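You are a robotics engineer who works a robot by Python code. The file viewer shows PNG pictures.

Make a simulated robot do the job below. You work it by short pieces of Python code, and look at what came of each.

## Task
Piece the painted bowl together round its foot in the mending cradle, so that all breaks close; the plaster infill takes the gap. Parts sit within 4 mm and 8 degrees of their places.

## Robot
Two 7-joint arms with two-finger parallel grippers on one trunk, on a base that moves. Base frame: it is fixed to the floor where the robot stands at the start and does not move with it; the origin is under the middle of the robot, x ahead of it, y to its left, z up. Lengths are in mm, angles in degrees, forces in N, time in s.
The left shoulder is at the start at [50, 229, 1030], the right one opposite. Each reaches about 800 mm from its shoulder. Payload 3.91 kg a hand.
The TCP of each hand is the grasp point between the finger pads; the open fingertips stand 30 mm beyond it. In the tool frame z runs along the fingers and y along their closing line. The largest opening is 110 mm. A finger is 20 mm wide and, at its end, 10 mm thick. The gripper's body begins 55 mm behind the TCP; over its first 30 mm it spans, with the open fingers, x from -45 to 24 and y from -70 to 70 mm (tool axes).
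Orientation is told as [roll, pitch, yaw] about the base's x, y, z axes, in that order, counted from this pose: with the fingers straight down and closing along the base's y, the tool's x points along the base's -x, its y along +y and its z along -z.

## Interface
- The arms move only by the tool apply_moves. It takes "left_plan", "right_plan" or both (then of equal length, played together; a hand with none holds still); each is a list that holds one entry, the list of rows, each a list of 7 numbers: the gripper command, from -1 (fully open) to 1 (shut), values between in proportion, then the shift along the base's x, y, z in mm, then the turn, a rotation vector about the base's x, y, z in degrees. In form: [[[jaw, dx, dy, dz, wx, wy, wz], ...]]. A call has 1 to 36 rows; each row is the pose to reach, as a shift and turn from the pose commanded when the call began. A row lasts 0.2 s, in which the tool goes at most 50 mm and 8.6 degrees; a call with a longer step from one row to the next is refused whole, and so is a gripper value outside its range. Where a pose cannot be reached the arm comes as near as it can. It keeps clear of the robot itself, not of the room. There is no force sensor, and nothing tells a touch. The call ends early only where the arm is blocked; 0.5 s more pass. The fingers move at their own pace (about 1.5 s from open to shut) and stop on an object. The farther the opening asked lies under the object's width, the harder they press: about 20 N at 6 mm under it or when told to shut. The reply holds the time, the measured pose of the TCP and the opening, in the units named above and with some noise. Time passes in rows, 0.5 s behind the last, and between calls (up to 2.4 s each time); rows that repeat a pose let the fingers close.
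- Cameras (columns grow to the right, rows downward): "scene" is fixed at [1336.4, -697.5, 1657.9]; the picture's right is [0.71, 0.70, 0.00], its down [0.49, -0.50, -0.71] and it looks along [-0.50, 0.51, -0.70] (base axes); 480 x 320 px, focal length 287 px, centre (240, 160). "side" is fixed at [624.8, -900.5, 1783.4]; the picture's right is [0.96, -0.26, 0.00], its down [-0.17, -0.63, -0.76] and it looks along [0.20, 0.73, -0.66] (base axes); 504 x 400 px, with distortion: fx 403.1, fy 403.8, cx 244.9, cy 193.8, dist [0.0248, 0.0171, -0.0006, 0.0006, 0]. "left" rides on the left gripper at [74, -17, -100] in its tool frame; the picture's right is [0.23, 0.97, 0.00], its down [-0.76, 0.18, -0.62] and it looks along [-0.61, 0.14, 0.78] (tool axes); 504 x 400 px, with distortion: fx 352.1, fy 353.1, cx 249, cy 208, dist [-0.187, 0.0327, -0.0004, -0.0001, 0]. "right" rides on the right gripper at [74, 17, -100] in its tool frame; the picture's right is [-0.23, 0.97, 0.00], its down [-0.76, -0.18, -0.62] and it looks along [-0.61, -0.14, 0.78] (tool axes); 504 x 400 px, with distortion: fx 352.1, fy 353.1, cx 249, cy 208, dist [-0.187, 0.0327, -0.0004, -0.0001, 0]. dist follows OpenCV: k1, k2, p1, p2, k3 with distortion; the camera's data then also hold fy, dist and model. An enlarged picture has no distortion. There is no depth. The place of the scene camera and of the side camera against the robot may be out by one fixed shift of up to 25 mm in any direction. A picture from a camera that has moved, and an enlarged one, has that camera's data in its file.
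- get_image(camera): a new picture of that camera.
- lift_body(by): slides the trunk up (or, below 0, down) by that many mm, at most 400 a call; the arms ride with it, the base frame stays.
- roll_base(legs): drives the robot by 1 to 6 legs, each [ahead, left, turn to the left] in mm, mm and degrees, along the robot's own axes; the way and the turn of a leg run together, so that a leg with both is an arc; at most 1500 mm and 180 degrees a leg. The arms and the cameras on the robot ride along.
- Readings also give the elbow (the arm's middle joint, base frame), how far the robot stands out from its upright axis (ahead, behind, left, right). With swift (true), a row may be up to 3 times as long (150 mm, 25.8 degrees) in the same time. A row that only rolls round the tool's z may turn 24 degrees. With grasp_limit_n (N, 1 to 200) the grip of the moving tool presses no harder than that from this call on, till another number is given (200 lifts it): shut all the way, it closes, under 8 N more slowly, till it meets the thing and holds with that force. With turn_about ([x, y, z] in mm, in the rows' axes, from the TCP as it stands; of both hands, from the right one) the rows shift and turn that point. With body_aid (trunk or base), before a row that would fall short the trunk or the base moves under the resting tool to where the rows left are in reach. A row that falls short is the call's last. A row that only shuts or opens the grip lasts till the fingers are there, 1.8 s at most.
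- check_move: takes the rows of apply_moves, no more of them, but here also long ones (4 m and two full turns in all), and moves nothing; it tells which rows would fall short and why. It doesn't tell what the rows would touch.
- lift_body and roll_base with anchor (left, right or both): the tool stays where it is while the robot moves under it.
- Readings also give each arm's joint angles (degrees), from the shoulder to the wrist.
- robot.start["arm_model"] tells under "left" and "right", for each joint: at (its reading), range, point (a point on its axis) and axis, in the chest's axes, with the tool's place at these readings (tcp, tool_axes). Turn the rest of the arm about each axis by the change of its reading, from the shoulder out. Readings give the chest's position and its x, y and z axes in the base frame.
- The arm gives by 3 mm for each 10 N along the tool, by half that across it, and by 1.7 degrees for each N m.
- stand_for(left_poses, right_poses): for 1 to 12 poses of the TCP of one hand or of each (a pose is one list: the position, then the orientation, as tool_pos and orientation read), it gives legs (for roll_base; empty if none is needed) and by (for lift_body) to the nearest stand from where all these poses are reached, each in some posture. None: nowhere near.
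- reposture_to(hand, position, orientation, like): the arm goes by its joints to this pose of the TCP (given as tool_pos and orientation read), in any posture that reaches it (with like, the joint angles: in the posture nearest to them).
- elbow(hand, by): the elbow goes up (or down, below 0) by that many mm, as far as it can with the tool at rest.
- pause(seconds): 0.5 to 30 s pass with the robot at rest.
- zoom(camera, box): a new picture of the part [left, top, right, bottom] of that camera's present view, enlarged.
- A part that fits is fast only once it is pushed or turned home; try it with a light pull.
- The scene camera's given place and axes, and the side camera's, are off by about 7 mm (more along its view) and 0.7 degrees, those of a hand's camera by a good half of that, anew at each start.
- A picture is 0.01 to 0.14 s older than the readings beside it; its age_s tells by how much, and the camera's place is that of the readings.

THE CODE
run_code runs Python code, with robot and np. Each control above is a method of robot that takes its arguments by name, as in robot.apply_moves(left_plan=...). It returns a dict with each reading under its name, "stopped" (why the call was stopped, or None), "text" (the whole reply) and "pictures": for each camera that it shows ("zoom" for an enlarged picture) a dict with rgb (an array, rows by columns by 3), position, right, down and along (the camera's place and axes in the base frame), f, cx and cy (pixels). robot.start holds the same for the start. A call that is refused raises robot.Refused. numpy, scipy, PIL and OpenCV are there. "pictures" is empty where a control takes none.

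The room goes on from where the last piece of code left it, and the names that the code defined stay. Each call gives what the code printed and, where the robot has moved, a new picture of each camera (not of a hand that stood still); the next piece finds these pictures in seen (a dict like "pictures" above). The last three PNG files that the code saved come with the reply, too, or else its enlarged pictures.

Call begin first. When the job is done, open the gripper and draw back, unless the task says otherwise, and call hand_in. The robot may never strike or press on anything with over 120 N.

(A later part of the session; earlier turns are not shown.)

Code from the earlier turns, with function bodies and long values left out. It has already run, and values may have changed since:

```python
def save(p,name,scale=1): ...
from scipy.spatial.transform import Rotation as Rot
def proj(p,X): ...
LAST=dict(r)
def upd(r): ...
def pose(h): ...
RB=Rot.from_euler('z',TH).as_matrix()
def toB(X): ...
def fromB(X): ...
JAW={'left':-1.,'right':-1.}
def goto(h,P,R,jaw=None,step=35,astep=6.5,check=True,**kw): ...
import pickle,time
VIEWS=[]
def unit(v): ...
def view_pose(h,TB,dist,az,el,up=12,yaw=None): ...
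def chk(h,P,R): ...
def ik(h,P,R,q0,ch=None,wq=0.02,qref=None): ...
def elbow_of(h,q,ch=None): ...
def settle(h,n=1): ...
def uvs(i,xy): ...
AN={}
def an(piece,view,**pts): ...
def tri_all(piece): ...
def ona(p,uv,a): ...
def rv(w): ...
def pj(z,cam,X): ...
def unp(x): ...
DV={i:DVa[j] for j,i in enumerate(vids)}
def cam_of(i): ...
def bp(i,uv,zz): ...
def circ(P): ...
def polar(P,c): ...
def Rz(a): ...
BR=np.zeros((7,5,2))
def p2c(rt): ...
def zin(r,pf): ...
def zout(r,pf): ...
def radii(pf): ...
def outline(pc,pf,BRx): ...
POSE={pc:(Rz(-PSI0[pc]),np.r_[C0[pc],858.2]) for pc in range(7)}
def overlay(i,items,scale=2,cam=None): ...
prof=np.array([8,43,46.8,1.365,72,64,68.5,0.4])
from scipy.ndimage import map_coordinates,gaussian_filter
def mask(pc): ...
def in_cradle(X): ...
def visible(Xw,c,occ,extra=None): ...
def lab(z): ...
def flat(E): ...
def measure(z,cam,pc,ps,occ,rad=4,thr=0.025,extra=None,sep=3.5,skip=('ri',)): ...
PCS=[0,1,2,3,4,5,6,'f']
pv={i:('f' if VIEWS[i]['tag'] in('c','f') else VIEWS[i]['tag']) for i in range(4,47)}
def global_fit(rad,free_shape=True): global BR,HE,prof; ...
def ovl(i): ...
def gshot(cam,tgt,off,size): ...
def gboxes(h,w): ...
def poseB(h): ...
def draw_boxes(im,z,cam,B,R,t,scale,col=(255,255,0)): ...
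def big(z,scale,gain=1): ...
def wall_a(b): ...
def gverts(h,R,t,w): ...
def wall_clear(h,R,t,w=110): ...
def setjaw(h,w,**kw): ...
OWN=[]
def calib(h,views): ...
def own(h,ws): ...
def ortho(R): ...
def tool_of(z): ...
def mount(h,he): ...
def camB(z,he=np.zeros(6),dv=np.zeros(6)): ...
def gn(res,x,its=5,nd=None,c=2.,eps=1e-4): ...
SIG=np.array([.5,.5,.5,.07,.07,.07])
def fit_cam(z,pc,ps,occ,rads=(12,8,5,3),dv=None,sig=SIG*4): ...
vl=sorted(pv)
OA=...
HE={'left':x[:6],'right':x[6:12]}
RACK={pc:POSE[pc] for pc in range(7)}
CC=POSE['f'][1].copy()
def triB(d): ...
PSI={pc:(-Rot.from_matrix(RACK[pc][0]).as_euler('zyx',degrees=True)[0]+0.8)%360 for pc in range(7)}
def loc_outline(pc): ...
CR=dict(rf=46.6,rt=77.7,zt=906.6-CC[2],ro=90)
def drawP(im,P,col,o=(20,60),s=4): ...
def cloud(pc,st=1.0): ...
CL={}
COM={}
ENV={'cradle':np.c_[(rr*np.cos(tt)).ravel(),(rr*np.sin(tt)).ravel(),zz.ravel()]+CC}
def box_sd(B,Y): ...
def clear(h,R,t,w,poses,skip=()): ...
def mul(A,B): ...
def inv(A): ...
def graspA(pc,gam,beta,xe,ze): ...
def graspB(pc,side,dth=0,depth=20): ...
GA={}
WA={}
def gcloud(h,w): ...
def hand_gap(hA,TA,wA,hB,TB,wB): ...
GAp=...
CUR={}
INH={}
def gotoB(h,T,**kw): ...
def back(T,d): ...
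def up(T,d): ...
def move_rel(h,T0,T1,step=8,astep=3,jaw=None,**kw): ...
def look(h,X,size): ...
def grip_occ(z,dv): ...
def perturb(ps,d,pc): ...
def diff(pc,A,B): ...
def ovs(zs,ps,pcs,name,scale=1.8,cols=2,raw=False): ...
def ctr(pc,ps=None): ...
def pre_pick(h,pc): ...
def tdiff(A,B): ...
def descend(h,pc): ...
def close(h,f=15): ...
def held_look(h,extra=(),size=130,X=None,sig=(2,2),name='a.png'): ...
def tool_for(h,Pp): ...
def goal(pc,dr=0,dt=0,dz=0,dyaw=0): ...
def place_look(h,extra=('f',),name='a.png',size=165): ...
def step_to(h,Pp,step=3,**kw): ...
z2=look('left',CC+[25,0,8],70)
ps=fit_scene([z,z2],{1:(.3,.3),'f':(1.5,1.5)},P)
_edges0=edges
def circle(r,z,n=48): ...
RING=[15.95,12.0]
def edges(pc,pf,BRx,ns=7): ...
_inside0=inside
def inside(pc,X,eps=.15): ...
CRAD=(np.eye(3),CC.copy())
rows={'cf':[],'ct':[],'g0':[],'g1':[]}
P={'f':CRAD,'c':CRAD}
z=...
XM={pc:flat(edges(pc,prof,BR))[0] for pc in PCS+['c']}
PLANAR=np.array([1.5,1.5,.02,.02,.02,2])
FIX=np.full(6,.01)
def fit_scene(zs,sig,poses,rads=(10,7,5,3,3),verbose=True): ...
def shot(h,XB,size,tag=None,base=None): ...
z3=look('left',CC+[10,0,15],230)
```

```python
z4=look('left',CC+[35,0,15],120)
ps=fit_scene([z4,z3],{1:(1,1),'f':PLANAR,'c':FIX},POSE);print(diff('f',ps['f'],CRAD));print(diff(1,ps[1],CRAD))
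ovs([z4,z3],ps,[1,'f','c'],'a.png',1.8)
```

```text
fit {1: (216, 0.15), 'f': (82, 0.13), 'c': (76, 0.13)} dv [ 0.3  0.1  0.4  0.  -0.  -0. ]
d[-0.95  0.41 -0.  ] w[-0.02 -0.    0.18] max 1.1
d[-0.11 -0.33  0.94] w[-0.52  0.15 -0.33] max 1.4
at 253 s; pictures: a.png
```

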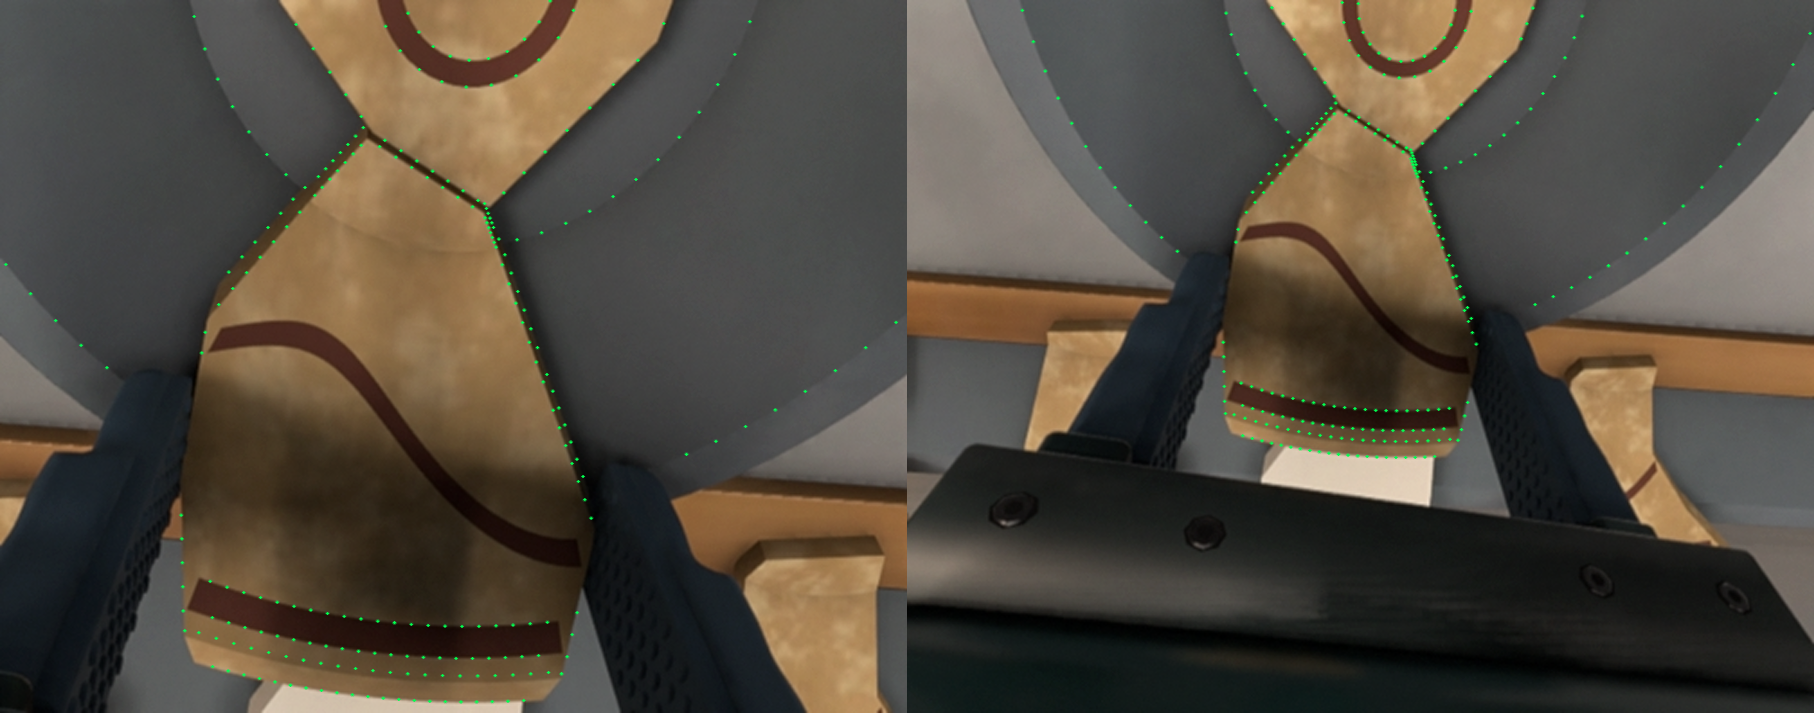

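```python
POSE.update({1:ps[1],'f':ps['f']})
setjaw('left',WA[1]+9);del INH['left']
move_rel('left',CUR['left'],back(CUR['left'],45),step=8)
PLACED=[1]
def bowl_look(hs,name='a.png',size=210,X=None,sg=(1.5,1.5),extra={},verbose=True):
    zs=[look(h,CC+[0,0,30] if X is None else X,size) for h in hs]
    s={'c':FIX,'f':PLANAR};s.update({p:sg for p in PLACED});s.update(extra)
    ps=fit_scene(zs,s,POSE,verbose=verbose);POSE.update({p:ps[p] for p in s if p!='c'})
    if verbose:
        for p in s:
            if p!='c': print('  ',p,diff(p,ps[p],CRAD))
    if name: ovs(zs,ps,list(s),name)
    return zs
P,R=view_pose('left',CC+[10,0,30],290,0,65);goto('left',P,R);settle('left')
zs=bowl_look(['left'])
T0=CUR['left']
for d in([.05,0,0],[.05,0,0],[.05,0,0],[.5,0,0],[.5,0,0],[-.5,0,0],[0,1,0],[0,-1,0],[0,0,-1],[0,0,1],[3,0,0],[-3,0,0]):
    T0=CUR['left'];upd(robot.apply_moves(left_plan=[[[JAW['left'],*[float(v) for v in RB@np.array(d)],0,0,0]]*3]))
    zz_=look('left',CC+[10,0,30],180);fit_scene([zz_],{'c':FIX,'f':FIX,1:FIX},POSE,rads=(7,4,3),verbose=False)
    print(d,(CUR['left'][1]-T0[1]).round(2),Rot.from_matrix(CUR['left'][0]@T0[0].T).as_rotvec(degrees=True).round(2))
```

```text
left   read-target [-3.1 -0.7  0.1] 0.06 open 83.3
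fit {'c': (124, 0.07), 'f': (90, 0.12), 1: (118, 0.1)} dv [ 0.1 -0.5 -0.2 -0.  -0.  -0. ]
   f d[-1.46  0.61 -0.  ] w[-0.02 -0.    0.49] max 1.8
   1 d[ 0.32 -0.61 -2.51] w[-0.51  1.03  0.02] max 3.5
[0.05, 0, 0] [-0.03 -0.1  -0.14] [ 0.01  0.   -0.02]
[0.05, 0, 0] [ 0.06 -0.01  0.03] [ 0.   -0.01 -0.01]
[0.05, 0, 0] [0.02 0.05 0.01] [-0.   -0.    0.01]
[0.5, 0, 0] [-0.   -0.01 -0.03] [ 0.   -0.   -0.01]
[0.5, 0, 0] [ 1.16 -0.88  0.05] [-0.    0.04 -0.03]
[-0.5, 0, 0] [-1.02 -0.17 -0.05] [-0.01 -0.    0.02]
[0, 1, 0] [-0.3   1.6  -0.01] [ 0.02 -0.05  0.01]
[0, -1, 0] [ 0.35 -0.83 -0.94] [-0.04  0.08 -0.03]
[0, 0, -1] [-0.02 -0.02  0.05] [ 0. -0. -0.]
[0, 0, 1] [ 0.03  0.04 -0.05] [-0.01  0.    0.01]
[3, 0, 0] [ 2.57 -0.7   0.61] [ 0.04 -0.01 -0.04]
[-3, 0, 0] [-2.84 -0.57 -0.1 ] [-0.01  0.01  0.05]
at 265 s; pictures: scene, left, side, a.png
```

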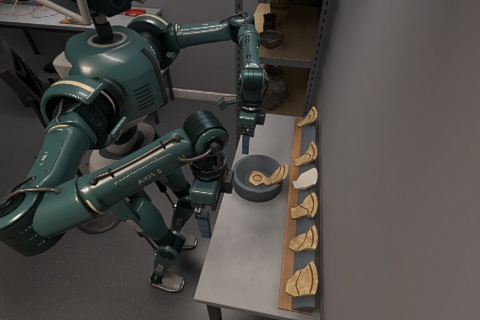

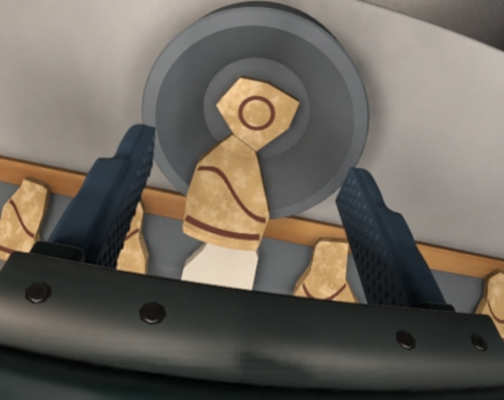

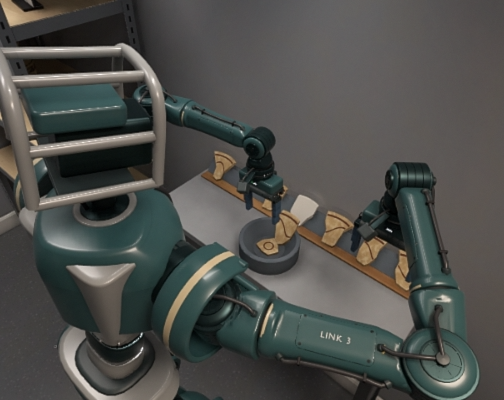

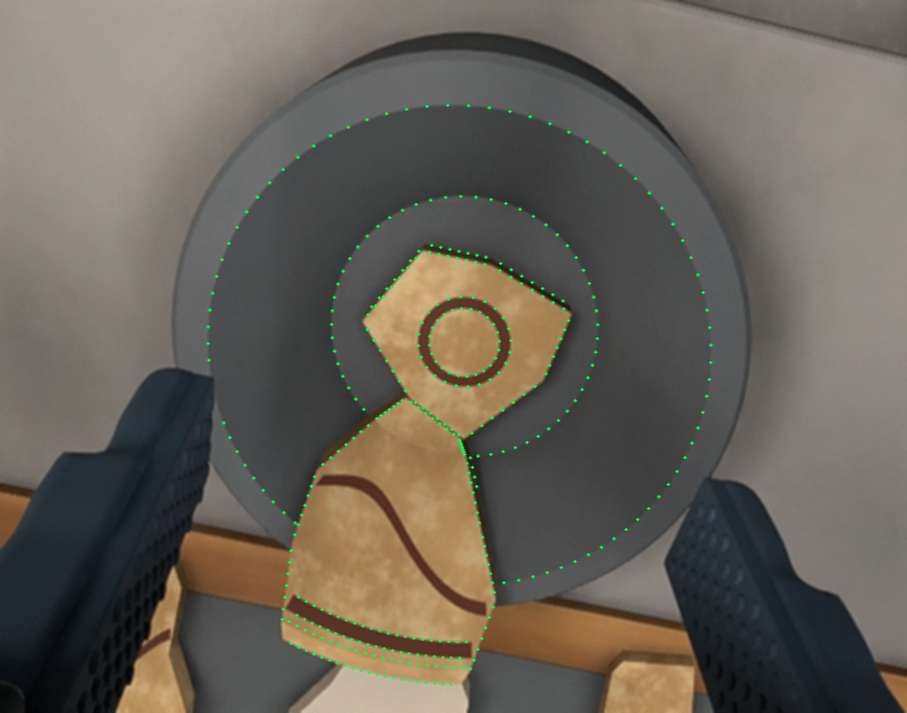

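```python
def bowl_survey(h,views,name='a.png',sg=(1.5,1.5),size=215,dist=300,T=None):
    zs=[];T=CC+[0,0,35] if T is None else T
    for az,el in views:
        P,R=view_pose(h,T,dist,az,el);wc,zm=wall_clear(h,RB.T@R,toB(P));t=chk(h,P,R)
        if wc<25 or zm<955 or 'every row' not in t: print('skip',az,el,round(wc),round(zm),t[:150]);continue
        goto(h,P,R);settle(h);zs.append(look(h,T,size))
    s={'c':FIX,'f':PLANAR};s.update({p:sg for p in PLACED})
    ps=fit_scene(zs,s,POSE);POSE.update({p:ps[p] for p in s if p!='c'})
    for p in s:
        if p!='c': print('  ',p,diff(p,ps[p],CRAD))
    ovs(zs,ps,list(s),name,1.3,3);return zs
zs=bowl_survey('left',[(45,45),(0,40),(-60,50)])
```

```text
fit {'c': (360, 0.09), 'f': (271, 0.13), 1: (389, 0.36)} dv [-1.  -0.   0.4  0.   0.  -0.   0.4 -0.4  0.9  0.1 -0.  -0.   0.1 -0.7  0.6 -0.  -0.1  0. ]
   f d[-1.48  0.6  -0.  ] w[-0.02 -0.    0.37] max 1.8
   1 d[-0.72 -0.66 -1.32] w[-0.69  2.37 -0.35] max 3.1
at 273 s; pictures: scene, left, side, a.png
```

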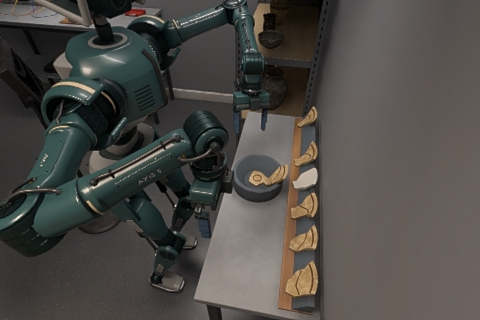

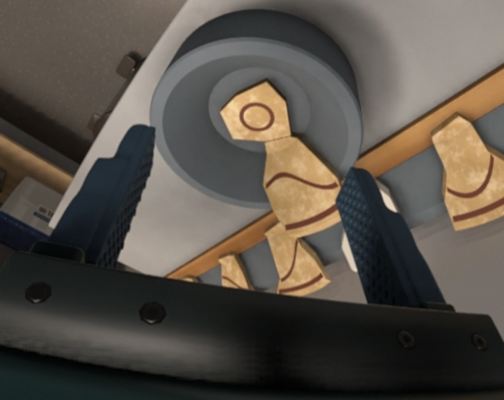

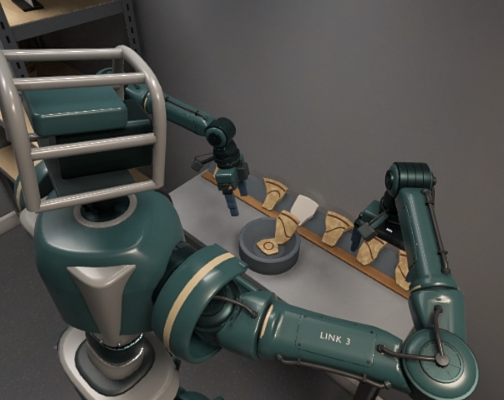

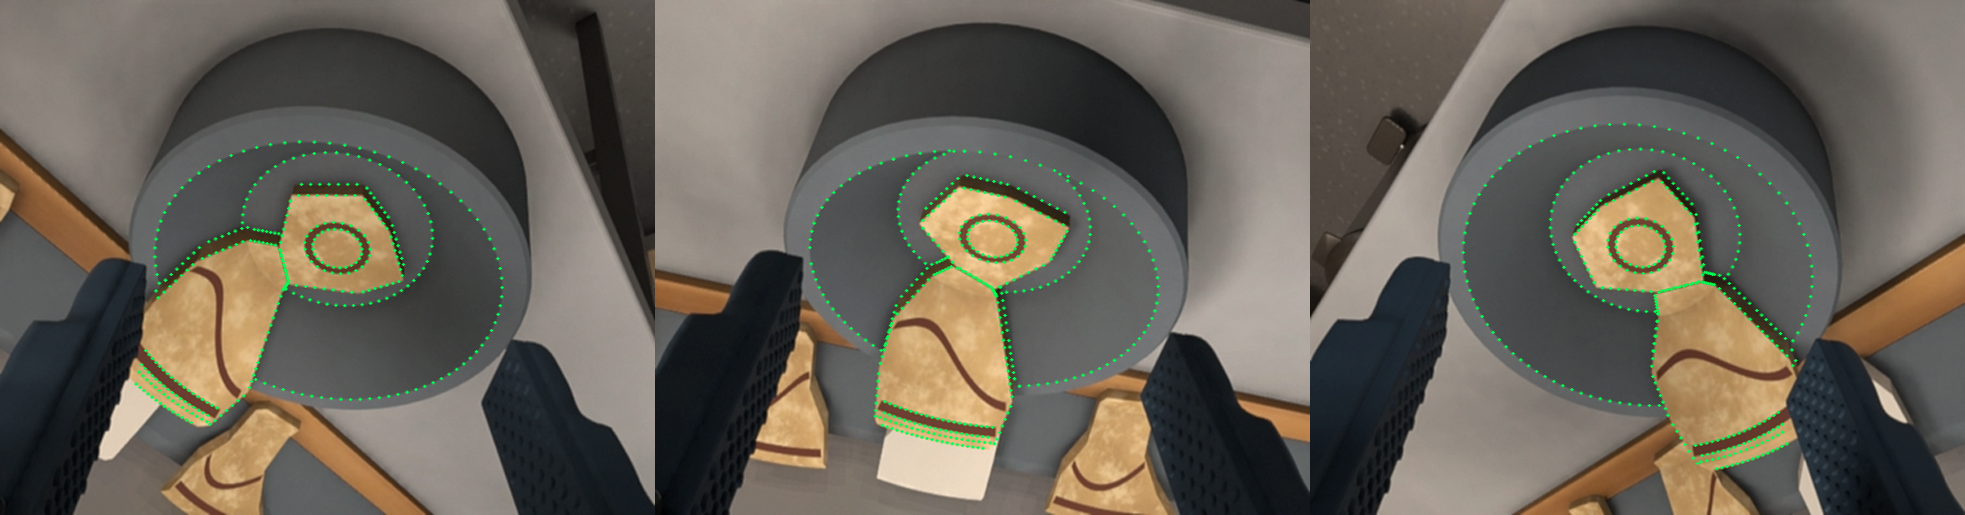

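```python
def measure(z,cam,pc,ps,occ,rad=4,thr=0.025,extra=None,sep=3.5,skip=('ri',)):
    P,T,nm=flat(edges(pc,prof,BR));R,t=ps;Xw=P@R.T+t
    vis=visible(Xw,cam[1],occ,extra);uv=pj(z,cam,Xw);tv=pj(z,cam,Xw+0.05*T@R.T)-uv;tv/=np.linalg.norm(tv,axis=1,keepdims=True)+1e-9;n=np.c_[-tv[:,1],tv[:,0]]
    pol=np.where(nm=='b0',-1,0)+np.where(nm=='b1',1,0)+np.where(nm=='g0',1,0)+np.where(nm=='g1',-1,0)
    rr=np.c_[P[:,:2]/np.linalg.norm(P[:,:2],axis=1,keepdims=True),np.where(np.char.startswith(nm,'g'),0,prof[3])]
    pol=pol*np.sign(((pj(z,cam,Xw+.05*rr@R.T)-uv)*n).sum(1))
    H,W=z['rgb'].shape[:2];ok=vis&(uv[:,0]>rad+3)&(uv[:,0]<W-rad-3)&(uv[:,1]>rad+3)&(uv[:,1]<H-rad-3)&~np.isin(nm,skip)
    d=uv[None]-uv[:,None];dn=np.abs((d*n[:,None]).sum(2));dt=np.abs((d*tv[:,None]).sum(2))
    ok&=~((dn<sep)&(dt<7)&(nm[None]!=nm[:,None])&(vis&(nm!='ri'))[None]&(np.abs(tv@tv.T)>.9)).any(1)
    s=np.arange(-rad-1,rad+1.01,.25);L=lab(z);G=0
    for o in(-1.5,0,1.5):
        Q=uv[:,None]+n[:,None]*s[None,:,None]+o*tv[:,None]
        G=G+np.stack([map_coordinates(L[...,c],[Q[...,1],Q[...,0]],order=1,mode='nearest') for c in range(3)],-1)/3
    G=np.exp(G);D=G[:,4:]-G[:,:-4];g=np.linalg.norm(D,axis=2)/np.linalg.norm(G.mean(1),axis=1)[:,None];s2=s[2:-2]
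    pk=(g[:,1:-1]>=g[:,:-2])&(g[:,1:-1]>g[:,2:])&(D[:,1:-1].sum(2)*pol[:,None]>=0)
    # band and ring edges must border on the red paint, the others must not
    red=(G[...,0]/G[...,1]>1.42)&(G[...,1]/G[...,2]<1.22);near=np.stack([red[:,max(0,k-6):k+11].any(1) for k in range(len(s2))],1)[:,1:-1]
    pk&=np.where((pol!=0)[:,None],True,np.where((nm=='ro')[:,None],~near,True))
    sc=np.where(pk,g[:,1:-1]*np.exp(-.5*(s2[1:-1]/(rad*.6))**2),0)
    k=sc.argmax(1)+1;ar=np.arange(len(k));ok&=(sc.max(1)>0)&(g[ar,k]>thr)
    a,b,c=g[ar,k-1],g[ar,k],g[ar,k+1];off=s2[k]+.25*np.clip(.5*(a-c)/(a-2*b+c-1e-12),-1,1)
    ix=np.where(ok)[0];return ix,(uv+n*off[:,None])[ix],n[ix],off[ix]
P=dict(POSE);P[1]=CRAD
ps=fit_scene(zs,{'c':FIX,'f':PLANAR,1:(1.5,1.5)},P);print(diff(1,ps[1],CRAD),diff('f',ps['f'],CRAD));POSE.update({1:ps[1],'f':ps['f']})
ovs(zs,ps,[1,'f'],'a.png',1.3,3)
z5=look('left',ctr(1),120);ovs([z5],ps,[1,'f'],'b.png',2)
```

```text
fit {'c': (360, 0.09), 'f': (271, 0.13), 1: (389, 0.35)} dv [-1.  -0.   0.4  0.   0.  -0.   0.4 -0.3  0.9  0.1 -0.  -0.   0.1 -0.7  0.6 -0.  -0.1  0. ]
d[-0.74 -0.66 -1.3 ] w[-0.68  2.33 -0.35] max 3.0 d[-1.48  0.6  -0.  ] w[-0.02 -0.    0.37] max 1.8
at 273 s; pictures: a.png, b.png
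```

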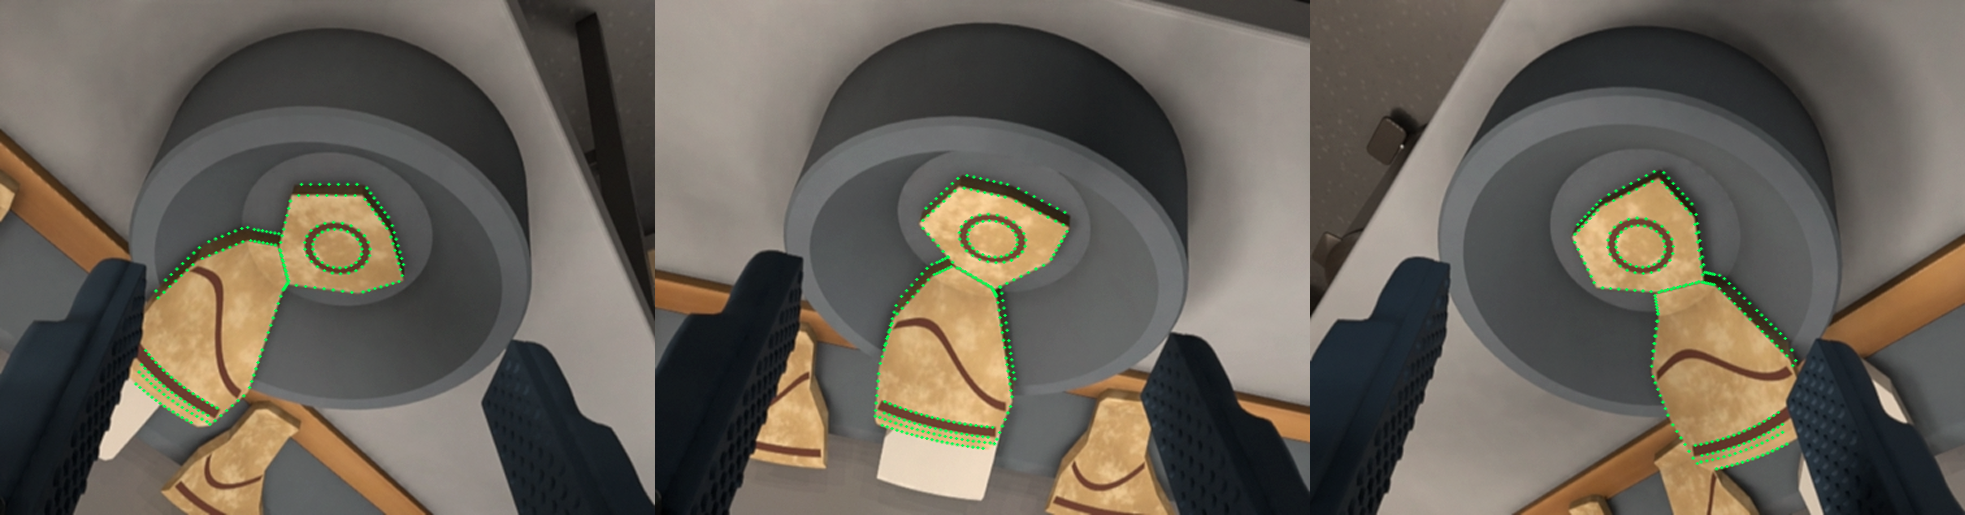

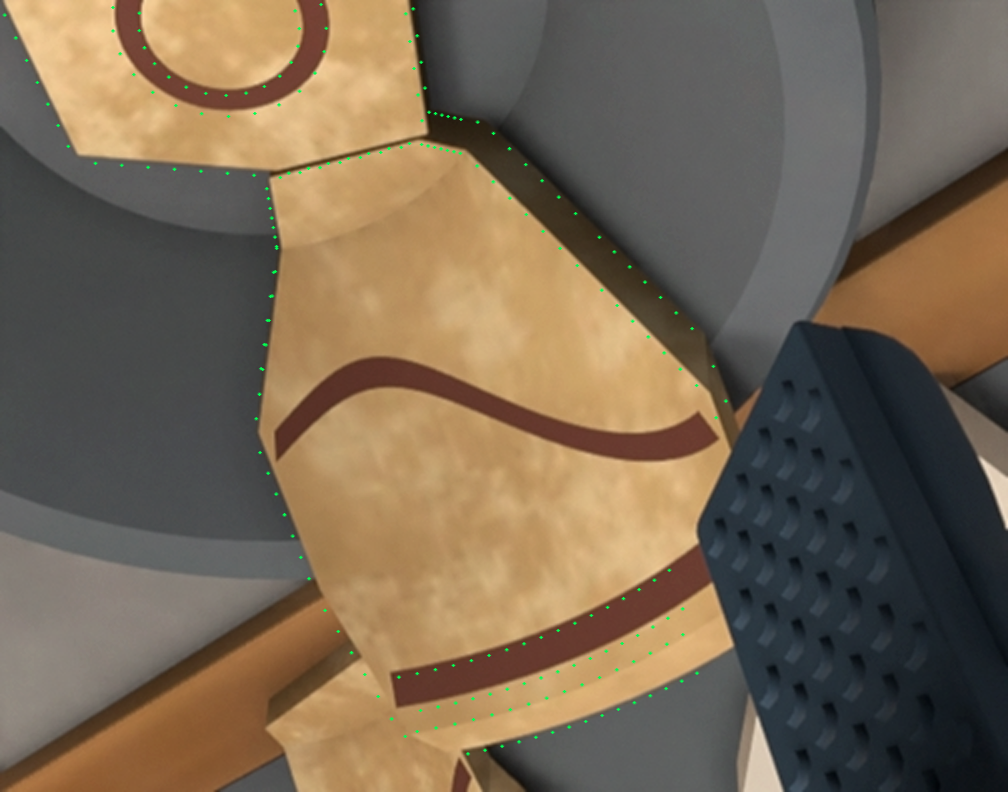

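```python
for k,zq in enumerate(zs):
    p_=fit_scene([zq],{'c':FIX,'f':PLANAR,1:(1.5,1.5)},POSE);print(diff(1,p_[1],CRAD))
za=look('left',CC+[35,0,30],140);upd(robot.pause(seconds=20));zb=look('left',CC+[35,0,30],140)
for zq in(za,zb):
    p_=fit_scene([zq],{'c':FIX,'f':PLANAR,1:(1.5,1.5)},POSE);print(diff(1,p_[1],CRAD),diff('f',p_['f'],CRAD))
ovs([za,zb],p_,[1,'f','c'],'a.png',1.8)
```

```text
fit {'c': (127, 0.06), 'f': (90, 0.12), 1: (125, 0.2)} dv [-0.9 -0.   0.3  0.   0.   0. ]
d[ 0.23  0.27 -2.3 ] w[-0.37  1.98 -0.26] max 3.9
fit {'c': (106, 0.1), 'f': (95, 0.11), 1: (126, 0.22)} dv [ 0.5 -0.4  0.8  0.1 -0.1 -0. ]
d[ 0.99 -0.63 -2.44] w[-1.19  0.41 -1.42] max 4.0
fit {'c': (126, 0.07), 'f': (86, 0.12), 1: (112, 0.14)} dv [ 0.2 -0.7  0.3 -0.  -0.1 -0. ]
d[ 0.28 -1.65 -2.53] w[-0.65  1.94  0.35] max 4.2
fit {'c': (78, 0.09), 'f': (91, 0.16), 1: (98, 0.09)} dv [ 0.1 -0.8  0.3 -0.  -0.1 -0. ]
d[ 0.71 -2.06 -3.02] w[-0.53  2.21 -0.03] max 5.2 d[-1.49  0.53 -0.  ] w[-0.02 -0.    0.3 ] max 1.7
fit {'c': (78, 0.09), 'f': (91, 0.14), 1: (98, 0.09)} dv [ 0.1 -0.9  0.3 -0.1 -0.1 -0. ]
d[ 0.73 -2.09 -3.03] w[-0.54  2.21 -0.04] max 5.2 d[-1.48  0.53 -0.  ] w[-0.02 -0.    0.29] max 1.7
at 293 s; pictures: scene, side, a.png
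```

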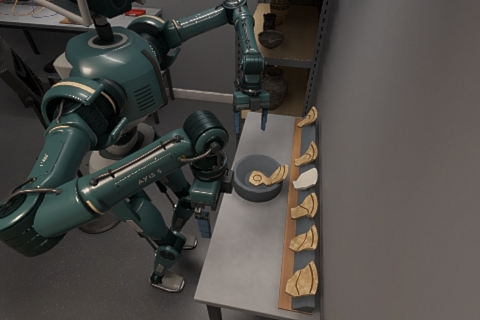

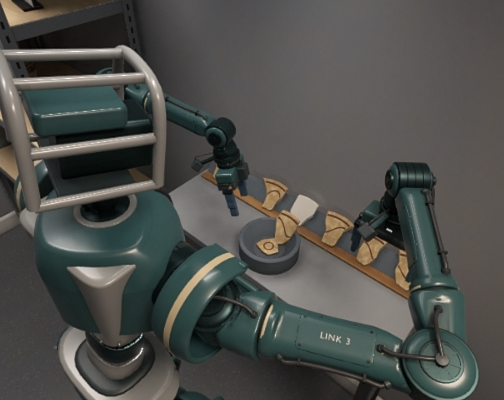

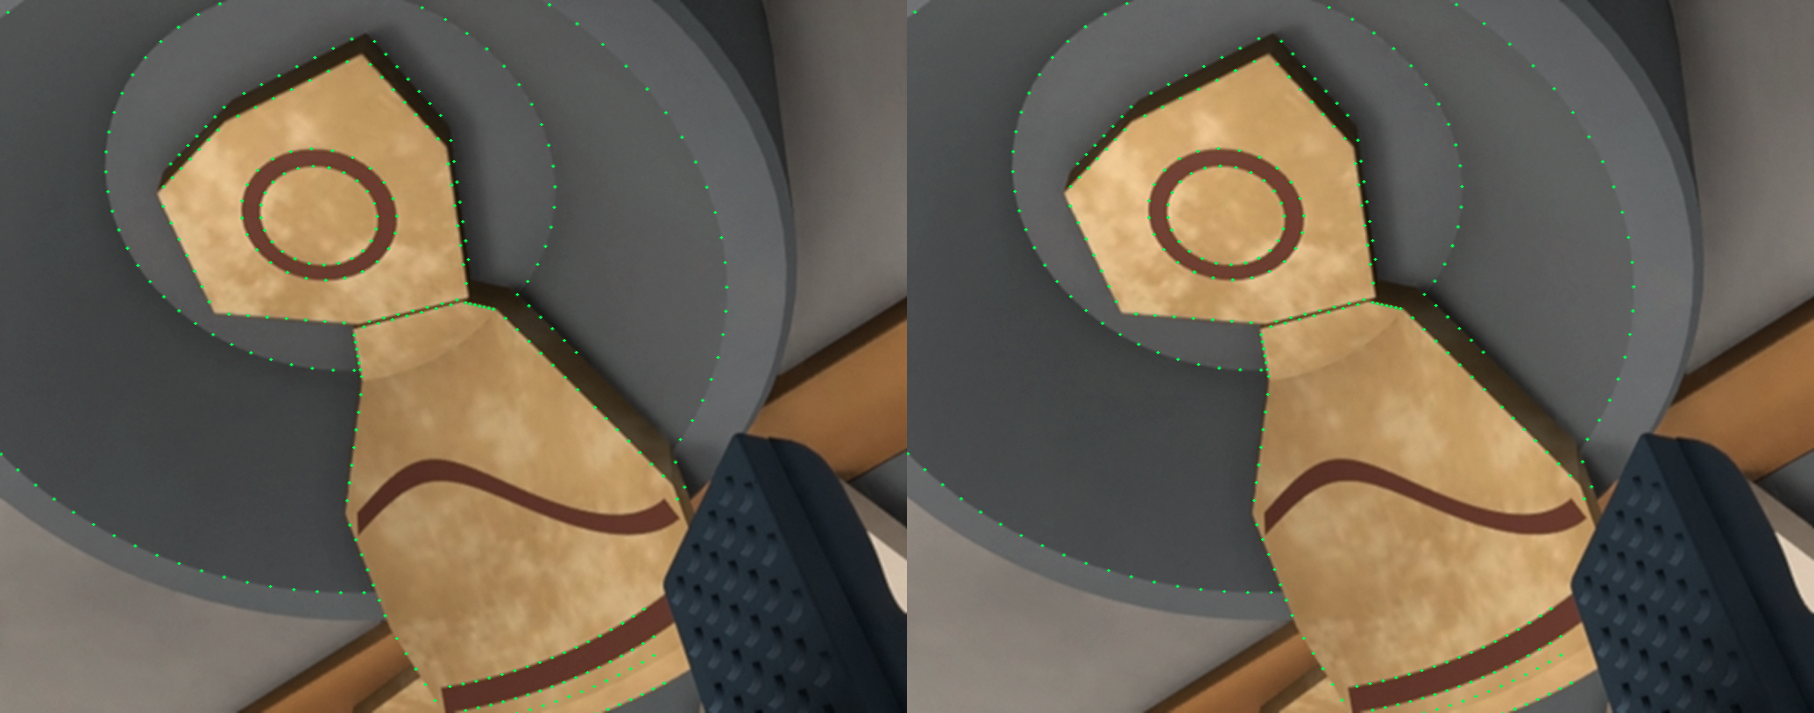

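```python
ZC1=list(zs)+[za]
INST={pc:RACK[pc] for pc in range(7)};INST['f']=CRAD;INST['c']=CRAD;INST['1b']=POSE[1];INST['fb']=POSE['f']
KIND={k:k for k in INST};KIND['1b']=1;KIND['fb']='f'
OBS=[(i,pv[i]) for i in vl]+[(i,'c') for i in vl if pv[i]=='f']+[(z['id'],k) for z in ZC1 for k in('1b','fb','c')]
vl2=sorted({i for i,_ in OBS});IK=list(INST)
def gfit(rad,its=3):
    global prof,BR,HE,XM,CC,CRAD
    M=[]
    for i,k in OBS:
        z=VIEWS[i];late=i in[q['id'] for q in ZC1]
        occ={1:INST['1b'],'f':INST['fb']} if late else {p:INST[p] for p in PCS}
        m=measure(z,cam_of(i),KIND[k],INST[k],occ,rad,thr=.015 if k=='c' else .03,extra=grip_occ(z,DV[i]) if late else None,skip=('ri','fo','to'))
        M.append((i,k,m))
    I0=dict(INST);BR0=BR.copy();ni=len(IK);o1=12+8+70+5+3;o2=o1+6*ni;gi={i:j for j,i in enumerate(vl2)}
    def res(x):
        he={'left':x[:6],'right':x[6:12]};pf=x[12:20];br=x[20:90].reshape(7,5,2);CR['rf'],CR['rt'],CR['zt'],RING[0],RING[1]=x[90:95];ins=x[95:98];dp=x[o1:o2].reshape(-1,6);dv=x[o2:].reshape(-1,6)
        X={pc:flat(edges(pc,pf,br))[0] for pc in PCS+['c']};W={k:X[KIND[k]]@(rv(dp[j,3:])@I0[k][0]).T+I0[k][1]+dp[j,:3] for j,k in enumerate(IK)}
        cams={i:camB(VIEWS[i],he[VIEWS[i]['cam']],dv[gi[i]]) for i in vl2}
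        o=[((pj(VIEWS[i],cams[i],W[k][m[0]])-m[1])*m[2]).sum(1)/.6 for i,k,m in M];o.append((dv/SIG).ravel())
        for k,xy,sx,sy in OA:
            z=OWN[k];uv=(np.array(xy)+.5)/1.3-.5-[k%3*504,k//3*396];w=110 if z['w']>50 else 24
            o.append((pj(z,mount(z['cam'],he[z['cam']]),[sx*(10-ins[0]),sy*(w/2+ins[1]),30-ins[2]])[0]-uv)/2)
        a,b,c=[dp[IK.index(k)] for k in('f','c','fb')]
        o+=[x[:12]/np.tile([3,3,3,.4,.4,.4],2),(ins-[.3,.8,.3])/[.4,1,.3],a[3:]/.02,b[3:]/.02,c[3:5]/.02,(a[:3]-b[:3])/.02,[(c[2]+I0['fb'][1][2]-a[2]-I0['f'][1][2])/.02],(br-BR0).ravel()/2,(br[:,1:4,0]-br[:,1:4,0].mean(0)).ravel()/.2]
        return np.concatenate(o)
    x=np.r_[HE['left'],HE['right'],prof,BR.ravel(),CR['rf'],CR['rt'],CR['zt'],RING,.4,.8,.5,np.zeros(6*ni),np.array([DV[i] for i in vl2]).ravel()]
    nd=sum(len(m[0]) for _,_,m in M);rowv=np.concatenate([[gi[i]]*len(m[0]) for i,_,m in M]).astype(int);nv=len(vl2)
    r0=res(x);J=np.zeros((len(r0),len(x)))
    for k in range(o2):
        y=x.copy();y[k]+=1e-4;J[:,k]=(res(y)-r0)/1e-4
    for c in range(6):
        y=x.copy();y[o2+c::6]+=1e-4;d=(res(y)-r0)/1e-4;J[np.arange(nd),o2+6*rowv+c]=d[:nd];rr=nd+6*np.arange(nv)+c;J[rr,o2+6*np.arange(nv)+c]=d[rr]
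    for it in range(6):
        r0=res(x);w=np.ones(len(r0));w[:nd]=0.5/(1+(r0[:nd]/1.)**2);x=x-np.linalg.solve(J.T@(J*w[:,None])+1e-4*np.eye(len(x)),J.T@(w*r0))
    r0=res(x);HE={'left':x[:6],'right':x[6:12]};prof=x[12:20];BR=x[20:90].reshape(7,5,2);dp=x[o1:o2].reshape(-1,6);dv=x[o2:].reshape(-1,6)
    for j,k in enumerate(IK): INST[k]=(rv(dp[j,3:])@I0[k][0],I0[k][1]+dp[j,:3])
    for i in vl2: DV[i]=dv[gi[i]]
    XM={pc:flat(edges(pc,prof,BR))[0] for pc in PCS+['c']};CC=INST['c'][1].copy();CRAD=(np.eye(3),CC.copy())
    print(rad,nd,'med',round(np.median(np.abs(r0[:nd]))*.6,3),prof,np.round(radii(prof),2),x[90:98],dv.std(0))
    k=0;st={}
    for i,kk,m in M:
        nm=flat(edges(KIND[kk],prof,BR))[2][m[0]]
        for a in set(nm): st.setdefault(a,[]).extend(r0[k:k+len(m[0])][nm==a]*.6)
        k+=len(m[0])
    return {str(a):(len(v),round(float(np.median(v)),2),round(float(np.median(np.abs(v))),2)) for a,v in st.items()}
t=time.time()
for rad in(3,3,3): st=gfit(rad)
print(st,HE,time.time()-t)
for k in IK: print(k,INST[k][1],Rot.from_matrix(INST[k][0]).as_euler('zyx',degrees=True))
print(diff(1,INST['1b'],CRAD))
```

```text
3 10489 med 0.107 [ 7.89 43.89 46.46  1.32 71.33 64.22 68.83  0.39] [ 92.12 100.68] [46.61 77.83 40.81 15.94 11.96  0.43  0.73  0.29] [0.34 0.39 0.37 0.03 0.02 0.02]
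3 10621 med 0.109 [ 7.88 43.87 46.44  1.32 71.29 64.19 68.8   0.39] [ 92.08 100.65] [46.63 77.87 40.84 15.95 11.97  0.43  0.74  0.29] [0.34 0.38 0.37 0.03 0.02 0.02]
3 10619 med 0.108 [ 7.88 43.89 46.46  1.32 71.3  64.19 68.81  0.39] [ 92.1  100.66] [46.64 77.89 40.86 15.95 11.97  0.42  0.75  0.3 ] [0.34 0.38 0.37 0.03 0.02 0.02]
{'oR': (490, 0.06, 0.16), 'iR': (786, -0.08, 0.11), 'b1': (573, -0.01, 0.12), 'b0': (577, 0.0, 0.12), 'iL': (781, 0.07, 0.13), 'ro': (707, -0.04, 0.36), 'oL': (406, -0.05, 0.14), 'ti': (241, 0.15, 0.19), 'fi': (1498, -0.03, 0.09), 'g1': (766, -0.0, 0.09), 'g0': (768, 0.02, 0.11), 'cf': (1805, 0.0, 0.08), 'ct': (1221, 0.0, 0.08)} {'left': array([-2.82, -2.99, -2.53,  0.22,  0.49,  0.44]), 'right': array([-4.56,  1.71,  2.45, -0.1 ,  0.07,  0.09])} 42.349398136138916
0 [108.69 343.44 857.94] [166.05   0.64  -0.06]
1 [106.93 225.32 858.1 ] [6.91 0.33 0.05]
2 [105.88 107.38 858.11] [58.86  0.55 -0.11]
3 [104.18 -10.79 857.61] [-140.63    0.39   -0.13]
4 [ 102.27 -128.94  858.14] [-45.08   0.65  -0.04]
5 [ 100.76 -247.22  857.74] [-91.59   0.52  -0.1 ]
6 [  99.77 -364.77  857.99] [112.34   0.55   0.03]
f [  5.29  -9.52 865.99] [-0.   -0.01 -0.01]
c [  5.27  -9.52 865.91] [-0.    0.01 -0.02]
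1b [  2.94 -10.41 867.62] [ 0.18  2.16 -0.22]
fb [  3.77  -8.93 865.99] [ 0.3   0.   -0.02]
d[-0.88 -0.64 -0.79] w[-0.45  2.12  0.18] max 2.6
at 293 s; pictures: none, as the robot has not moved
```

```python
RACK={pc:INST[pc] for pc in range(7)};POSE=dict(RACK);POSE.update({1:INST['1b'],'f':INST['fb'],'c':CRAD})
for pc in PCS: CL[pc],COM[pc],v=cloud(pc)
GOAL={pc:CRAD for pc in PCS};AL=np.degrees(np.arctan(prof[3]))
rr,tt=np.meshgrid(np.arange(40,90.1,1),np.radians(np.arange(0,360,1.)));zz=np.clip((rr-CR['rf'])*CR['zt']/(CR['rt']-CR['rf']),0,CR['zt'])
ENV['cradle']=np.c_[(rr*np.cos(tt)).ravel(),(rr*np.sin(tt)).ravel(),zz.ravel()]+CC
for k in('wf','wt'): print(k,triB(AN['r',k]))
bb,xx=np.meshgrid(np.arange(-420,401,2.),np.arange(-33,51,1.));ENV['rack']=np.c_[(156.3+0.0128*(bb-399)+xx).ravel(),bb.ravel(),(858.3+np.clip(xx*1.325,0,43.3)).ravel()]
for pc in range(7):
    GA[pc],WA[pc]=graspA(pc,*GAp[pc]);print(pc,round(WA[pc],1),clear('left' if pc<3 else 'right',*mul(RACK[pc],GA[pc]),WA[pc]+10,{}))
pickle.dump((prof,BR,POSE,HE,CR,RING),open('model2.pkl','wb'))
def ikB(h,T,q0=None,ch=None):
    q,e,m=ik(h,fromB(T[1]),RB@T[0],np.array(LAST[h+'_joint angles'] if q0 is None else q0,float),ch);return q.round(0),round(e,1),round(m),elbow_of(h,q,ch).round(0)
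def hand_pose(pc,psi,pos): return Rz(psi-PSI[pc]),np.array(pos,float)
print(LAST['right_joint angles'],LAST['left_joint angles'])
QN=[110,45,-105,100,105,-85,50]
for pc,h in((0,'right'),(6,'right'),(6,'left'),(2,'right'),(4,'left'),(5,'left'),(3,'left')):
    for side in(1,-1):
        print(pc,h,side,ikB(h,mul(CRAD,graspB(pc,side)),QN))
for psi in(270,240):
  Hp=hand_pose(0,psi,[20,230,900]);print('hand',psi,ikB('left',mul(Hp,GA[0]),QN),[ikB('right',mul(Hp,graspB(0,s)),QN) for s in(1,-1)])
```

```text
wf [156.83 399.02 858.04]
wt [189.09 398.62 900.81]
0 39.4 {'rack': (2.4, 1), 'wall': 73, 'table': 22}
1 73.7 {'rack': (2.8, 0), 'wall': 43, 'table': 52}
2 41.5 {'rack': (2.7, 0), 'wall': 74, 'table': 22}
3 75.1 {'rack': (3.4, 0), 'wall': 54, 'table': 49}
4 47.6 {'rack': (2.6, 0), 'wall': 74, 'table': 21}
5 51.9 {'rack': (2.7, 0), 'wall': 74, 'table': 25}
6 67.8 {'rack': (2.6, 1), 'wall': 67, 'table': 37}
[107.9, 72.5, -89.7, 108.8, 100.8, -104.9, 37.6] [107.1, 32.7, -108.3, 109.6, 103.8, -62.4, 8.9]
0 right 1 (array([  70.,   32., -102.,  132.,   25.,  -86.,    2.]), np.float64(0.0), 12, array([-152., -359., 1128.]))
0 right -1 (array([ 19.,  21., -54., 132.,   3., -98., 135.]), np.float64(0.0), 12, array([-302., -310.,  951.]))
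6 right 1 (array([  54.,   55.,  -73.,  116.,   75.,  -51., -103.]), np.float64(0.0), 28, array([-248., -456., 1119.]))
6 right -1 (array([ 55.,  55., -74., 116.,  75., -50.,  77.]), np.float64(0.0), 28, array([-247., -457., 1122.]))
6 left 1 (array([ 114.,  -23., -147.,   66.,  158.,  -54.,  172.]), np.float64(167.5), 0, array([-145.,  114., 1328.]))
6 left -1 (array([  69.,  -23.,  -90.,   57.,   49., -114.,   55.]), np.float64(19.0), 0, array([-148.,  106., 1129.]))
2 right 1 (array([  87.,   27., -112.,   62.,  139.,  -72.,  168.]), np.float64(0.0), 4, array([-122., -334., 1205.]))
2 right -1 (array([ 72.,  28., -81.,  62., 113., -83.,  -4.]), np.float64(0.0), 32, array([-138., -341., 1141.]))
4 left 1 (array([ 76.,  10., -86.,  39., 116., -90., -17.]), np.float64(0.0), 25, array([-108.,  277., 1152.]))
4 left -1 (array([ 80.,   9., -99.,  39., 128., -87., 160.]), np.float64(0.0), 12, array([-104.,  276., 1170.]))
5 left 1 (array([ 58.,  42., -72.,  99.,  90., -60.,  49.]), np.float64(0.0), 45, array([-197.,  438., 1104.]))
5 left -1 (array([  60.,   42.,  -74.,   99.,   91.,  -58., -131.]), np.float64(0.0), 41, array([-195.,  439., 1111.]))
3 left 1 (array([ 37.,  35., -65., 129.,  28., -77., 129.]), np.float64(0.0), 15, array([-240.,  407., 1022.]))
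3 left -1 (array([ 55.,  39., -83., 129.,  31., -70., -38.]), np.float64(0.0), 15, array([-199.,  424., 1084.]))
hand 270 (array([ 75.,  46., -86.,  96.,  89., -72., -42.]), np.float64(0.0), 43, array([-188.,  456., 1167.])) [(array([  70.,   11.,  -79.,   80.,   86.,  -59., -118.]), np.float64(0.0), 34, array([-117., -255., 1124.])), (array([ 69.,  11., -78.,  80.,  85., -60.,  62.]), np.float64(0.0), 34, array([-119., -254., 1119.]))]
hand 240 (array([ 78.,  46., -91.,  95.,  95., -76., -73.]), np.float64(0.0), 39, array([-182.,  453., 1178.])) [(array([ 67.,  12., -83., 101.,  50., -63., -60.]), np.float64(0.0), 35, array([-124., -256., 1107.])), (array([ 57.,  10., -73., 101.,  45., -70., 113.]), np.float64(0.0), 33, array([-145., -246., 1065.]))]
at 293 s; pictures: none, as the robot has not moved
```

```python
def goal(pc,dr=0,dt=0,dz=0,dyaw=0):
    R=Rz(dyaw);return R,CC+R@Rz(PSI[pc])@np.array([dr,dt,0.])+[0,0,dz]
def pick(h,pc):
    T=mul(POSE[pc],GA[pc]);jaw=1-(WA[pc]+11)/55
    gotoB(h,up(back(T,90),[-25,0,20]),jaw=jaw);gotoB(h,back(T,22),step=15);settle(h)
    z=look(h,ctr(pc),135);ps=fit_scene([z],{pc:(.2,.2)},POSE);print(diff(pc,ps[pc],POSE[pc]))
    move_rel(h,CUR[h],T,step=5);settle(h)
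    z1=look(h,ctr(pc),135);ps=fit_scene([z1],{pc:(.2,.2)},POSE);e=tdiff(CUR[h],T);print('tool err',e)
    assert np.abs(e[0]).max()<2
    close(h);z2=look(h,ctr(pc),135);ps=fit_scene([z2],{pc:(2,2)},POSE);print('moved',diff(pc,ps[pc],POSE[pc]))
    INH[h]=(pc,mul(inv(CUR[h]),ps[pc]));ovs([z,z2],ps,[pc],'a.png',1.5)
pick('left',0)
```

```text
!! left None err [ 0.38  2.26 -2.4 ] 0.37799093067677597
fit {0: (102, 0.14)} dv [ 0.2 -0.4  1.  -0.  -0.   0. ]
d[-0.02  0.04 -0.1 ] w[ 0.01  0.02 -0.05] max 0.1
left   read-target [ 0.1 -0.5  1.4] 0.46 open 50.4
fit {0: (62, 0.18)} dv [-0.2  0.2  0.1  0.  -0.   0. ]
tool err (array([-0.46, -0.11, -1.33]), array([-0.35,  0.36,  0.14]))
opening 38.3 None
fit {0: (39, 0.12)} dv [-0. -0.  0.  0. -0.  0.]
moved d[ 0.31  0.23 -0.26] w[-1.26  0.45 -0.34] max 1.9
at 303 s; pictures: scene, left, side, a.png
```

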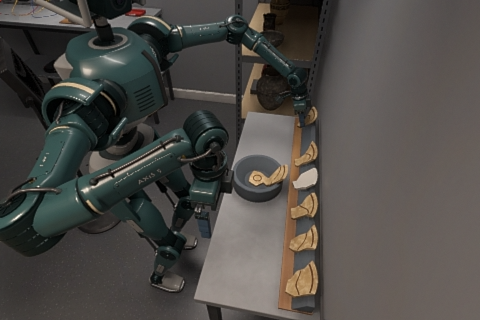

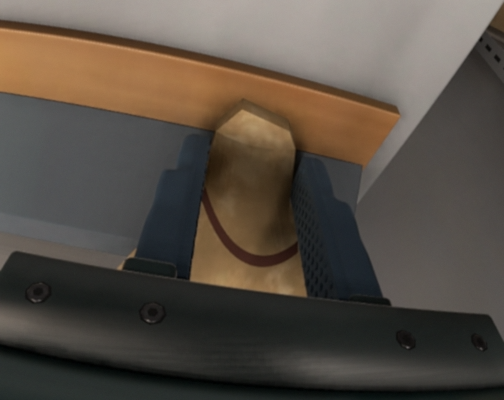

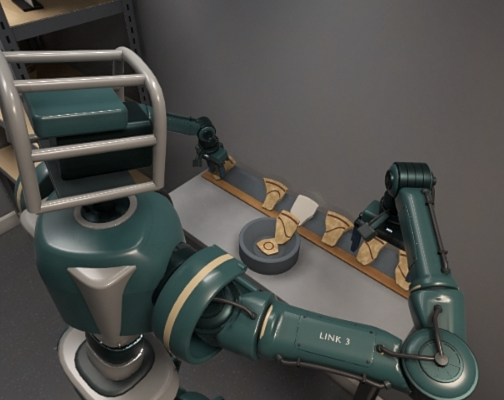

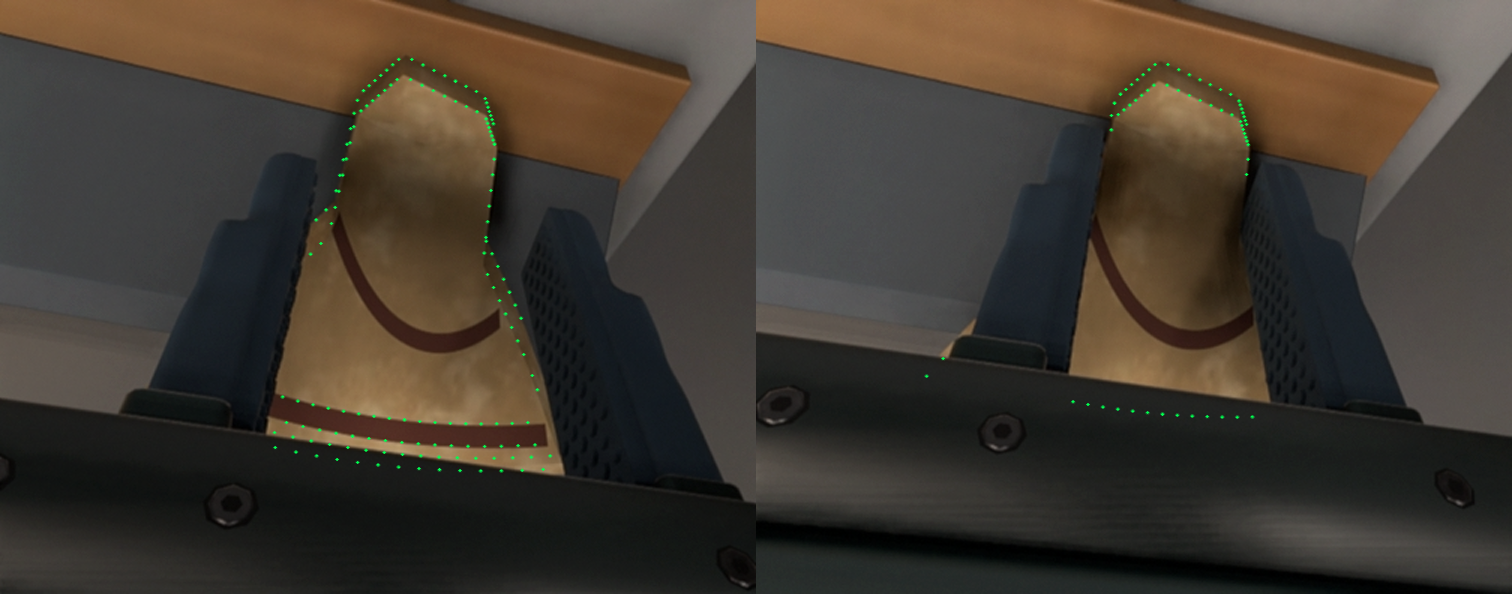

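```python
WAVE={}
for pc,ids in {0:(4,6),1:(11,9),2:(12,14),4:(36,38),5:(35,33),6:(28,30)}.items():
    L,Rr=outline(pc,prof,BR);out=[]
    ths=np.radians(PSI[pc]+np.arange(-30,31,2.5));rs=np.arange(48,84,.05)
    for i in ids:
        z=VIEWS[i];G=np.asarray(z['rgb'],float);E=np.full((len(ths),2),np.nan)
        for k,a in enumerate(ths):
            X=np.c_[rs*np.cos(a)*(1-.15/rs),rs*np.sin(a)*(1-.15/rs),zin(rs,prof)+.1];uv=pj(z,cam_of(i),X@RACK[pc][0].T+RACK[pc][1])
            ok=np.ones(len(rs),bool)
            for da in(-.05,0,.05):
                ix=np.round((np.c_[rs*np.cos(a+da),rs*np.sin(a+da)]+110)*10).astype(int);ok&=mask(pc)[ix[:,1],ix[:,0]]>0
            g=map_coordinates(G[...,1],[uv[:,1],uv[:,0]],order=1)
            if ok.sum()<100: continue
            m=np.where(ok,g,999).argmin();hi=np.median(g[ok])
            if g[m]>.6*hi: continue
            thr=(g[m]+hi)/2;a0=m;a1=m
            while a0>0 and g[a0]<thr: a0-=1
            while a1<len(g)-1 and g[a1]<thr: a1+=1
            if ok[max(a0-15,0):a1+15].all() and 1.2<rs[a1]-rs[a0]<4.5 and a1<len(g)-1: E[k]=rs[a0]+.025,rs[a1]-.025
        out.append(E)
    E=np.mean(out,0);ok=~np.isnan(E[:,0]);print(pc,ok.sum(),np.nanmax(np.abs(out[0]-out[1])).round(2),np.nanmean(E[:,1]-E[:,0]).round(2))
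    WAVE[pc]=[(nm,np.c_[(E[ok,c]-.15)*np.cos(ths[ok]),(E[ok,c]-.15)*np.sin(ths[ok]),zin(E[ok,c],prof)+.1]) for c,nm in enumerate(('b0','b1'))]
_edges1=edges
def edges(pc,pf,BRx,ns=7): return _edges1(pc,pf,BRx,ns)+WAVE.get(pc,[])
XM={pc:flat(edges(pc,prof,BR))[0] for pc in PCS+['c']}
def grip_occ(z,dv):
    hs=[]
    for k,(T,w) in z['hands'].items():
        B=gboxes(k,max(w-1.5,0))
        if k==z['cam']:
            R,t=tool_of(z);T=(rv(dv[3:])@R,t+dv[:3]);B=B[:5];B[4,1,2]=-54
        B[:4,0,0]-=1;B[:4,1,0]+=1;B[:4,1,2]+=1;B[[0,2],1,1]+=2;B[[1,3],0,1]-=2
        hs.append((T,B))
    def f(S):
        h=np.zeros(S.shape[:2],bool)
        for T,B in hs:
            Y=(S-T[1])@T[0]
            for lo,hi in B: h|=((Y>lo)&(Y<hi)).all(-1)
        return h
    return f
z,ps=held_look('left',name=None);print(diff(0,mul(GA[0],INH['left'][1]),(np.eye(3),np.zeros(3))))
move_rel('left',CUR['left'],up(CUR['left'],[-6,0,14]),step=3);z,ps=held_look('left')
print(diff(0,mul(GA[0],INH['left'][1]),(np.eye(3),np.zeros(3))))
```

```text
0 14 0.05 3.04
1 22 0.05 3.0
2 15 0.1 3.03
4 15 0.1 2.94
5 14 0.1 2.96
6 21 0.15 2.92
fit {0: (64, 0.22)} dv [ 0.1  0.  -0.1  0.   0.   0. ]
in-hand change d[-0.68 -0.46  0.97] w[-0.12  0.25 -0.62] max 1.6
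d[-0.63  0.18 -0.45] w[-1.76  0.32 -0.93] max 2.3
left   read-target [-0.5  0.  -0.4] 0.22 open 38.3
fit {0: (67, 0.16)} dv [-0.  0.  0. -0.  0. -0.]
in-hand change d[ 0.15 -0.09 -0.16] w[ 0.9  -0.77  0.4 ] max 1.2
d[-0.48  0.08 -0.61] w[-0.87 -0.45 -0.51] max 1.4
at 304 s; pictures: scene, left, side, a.png
```

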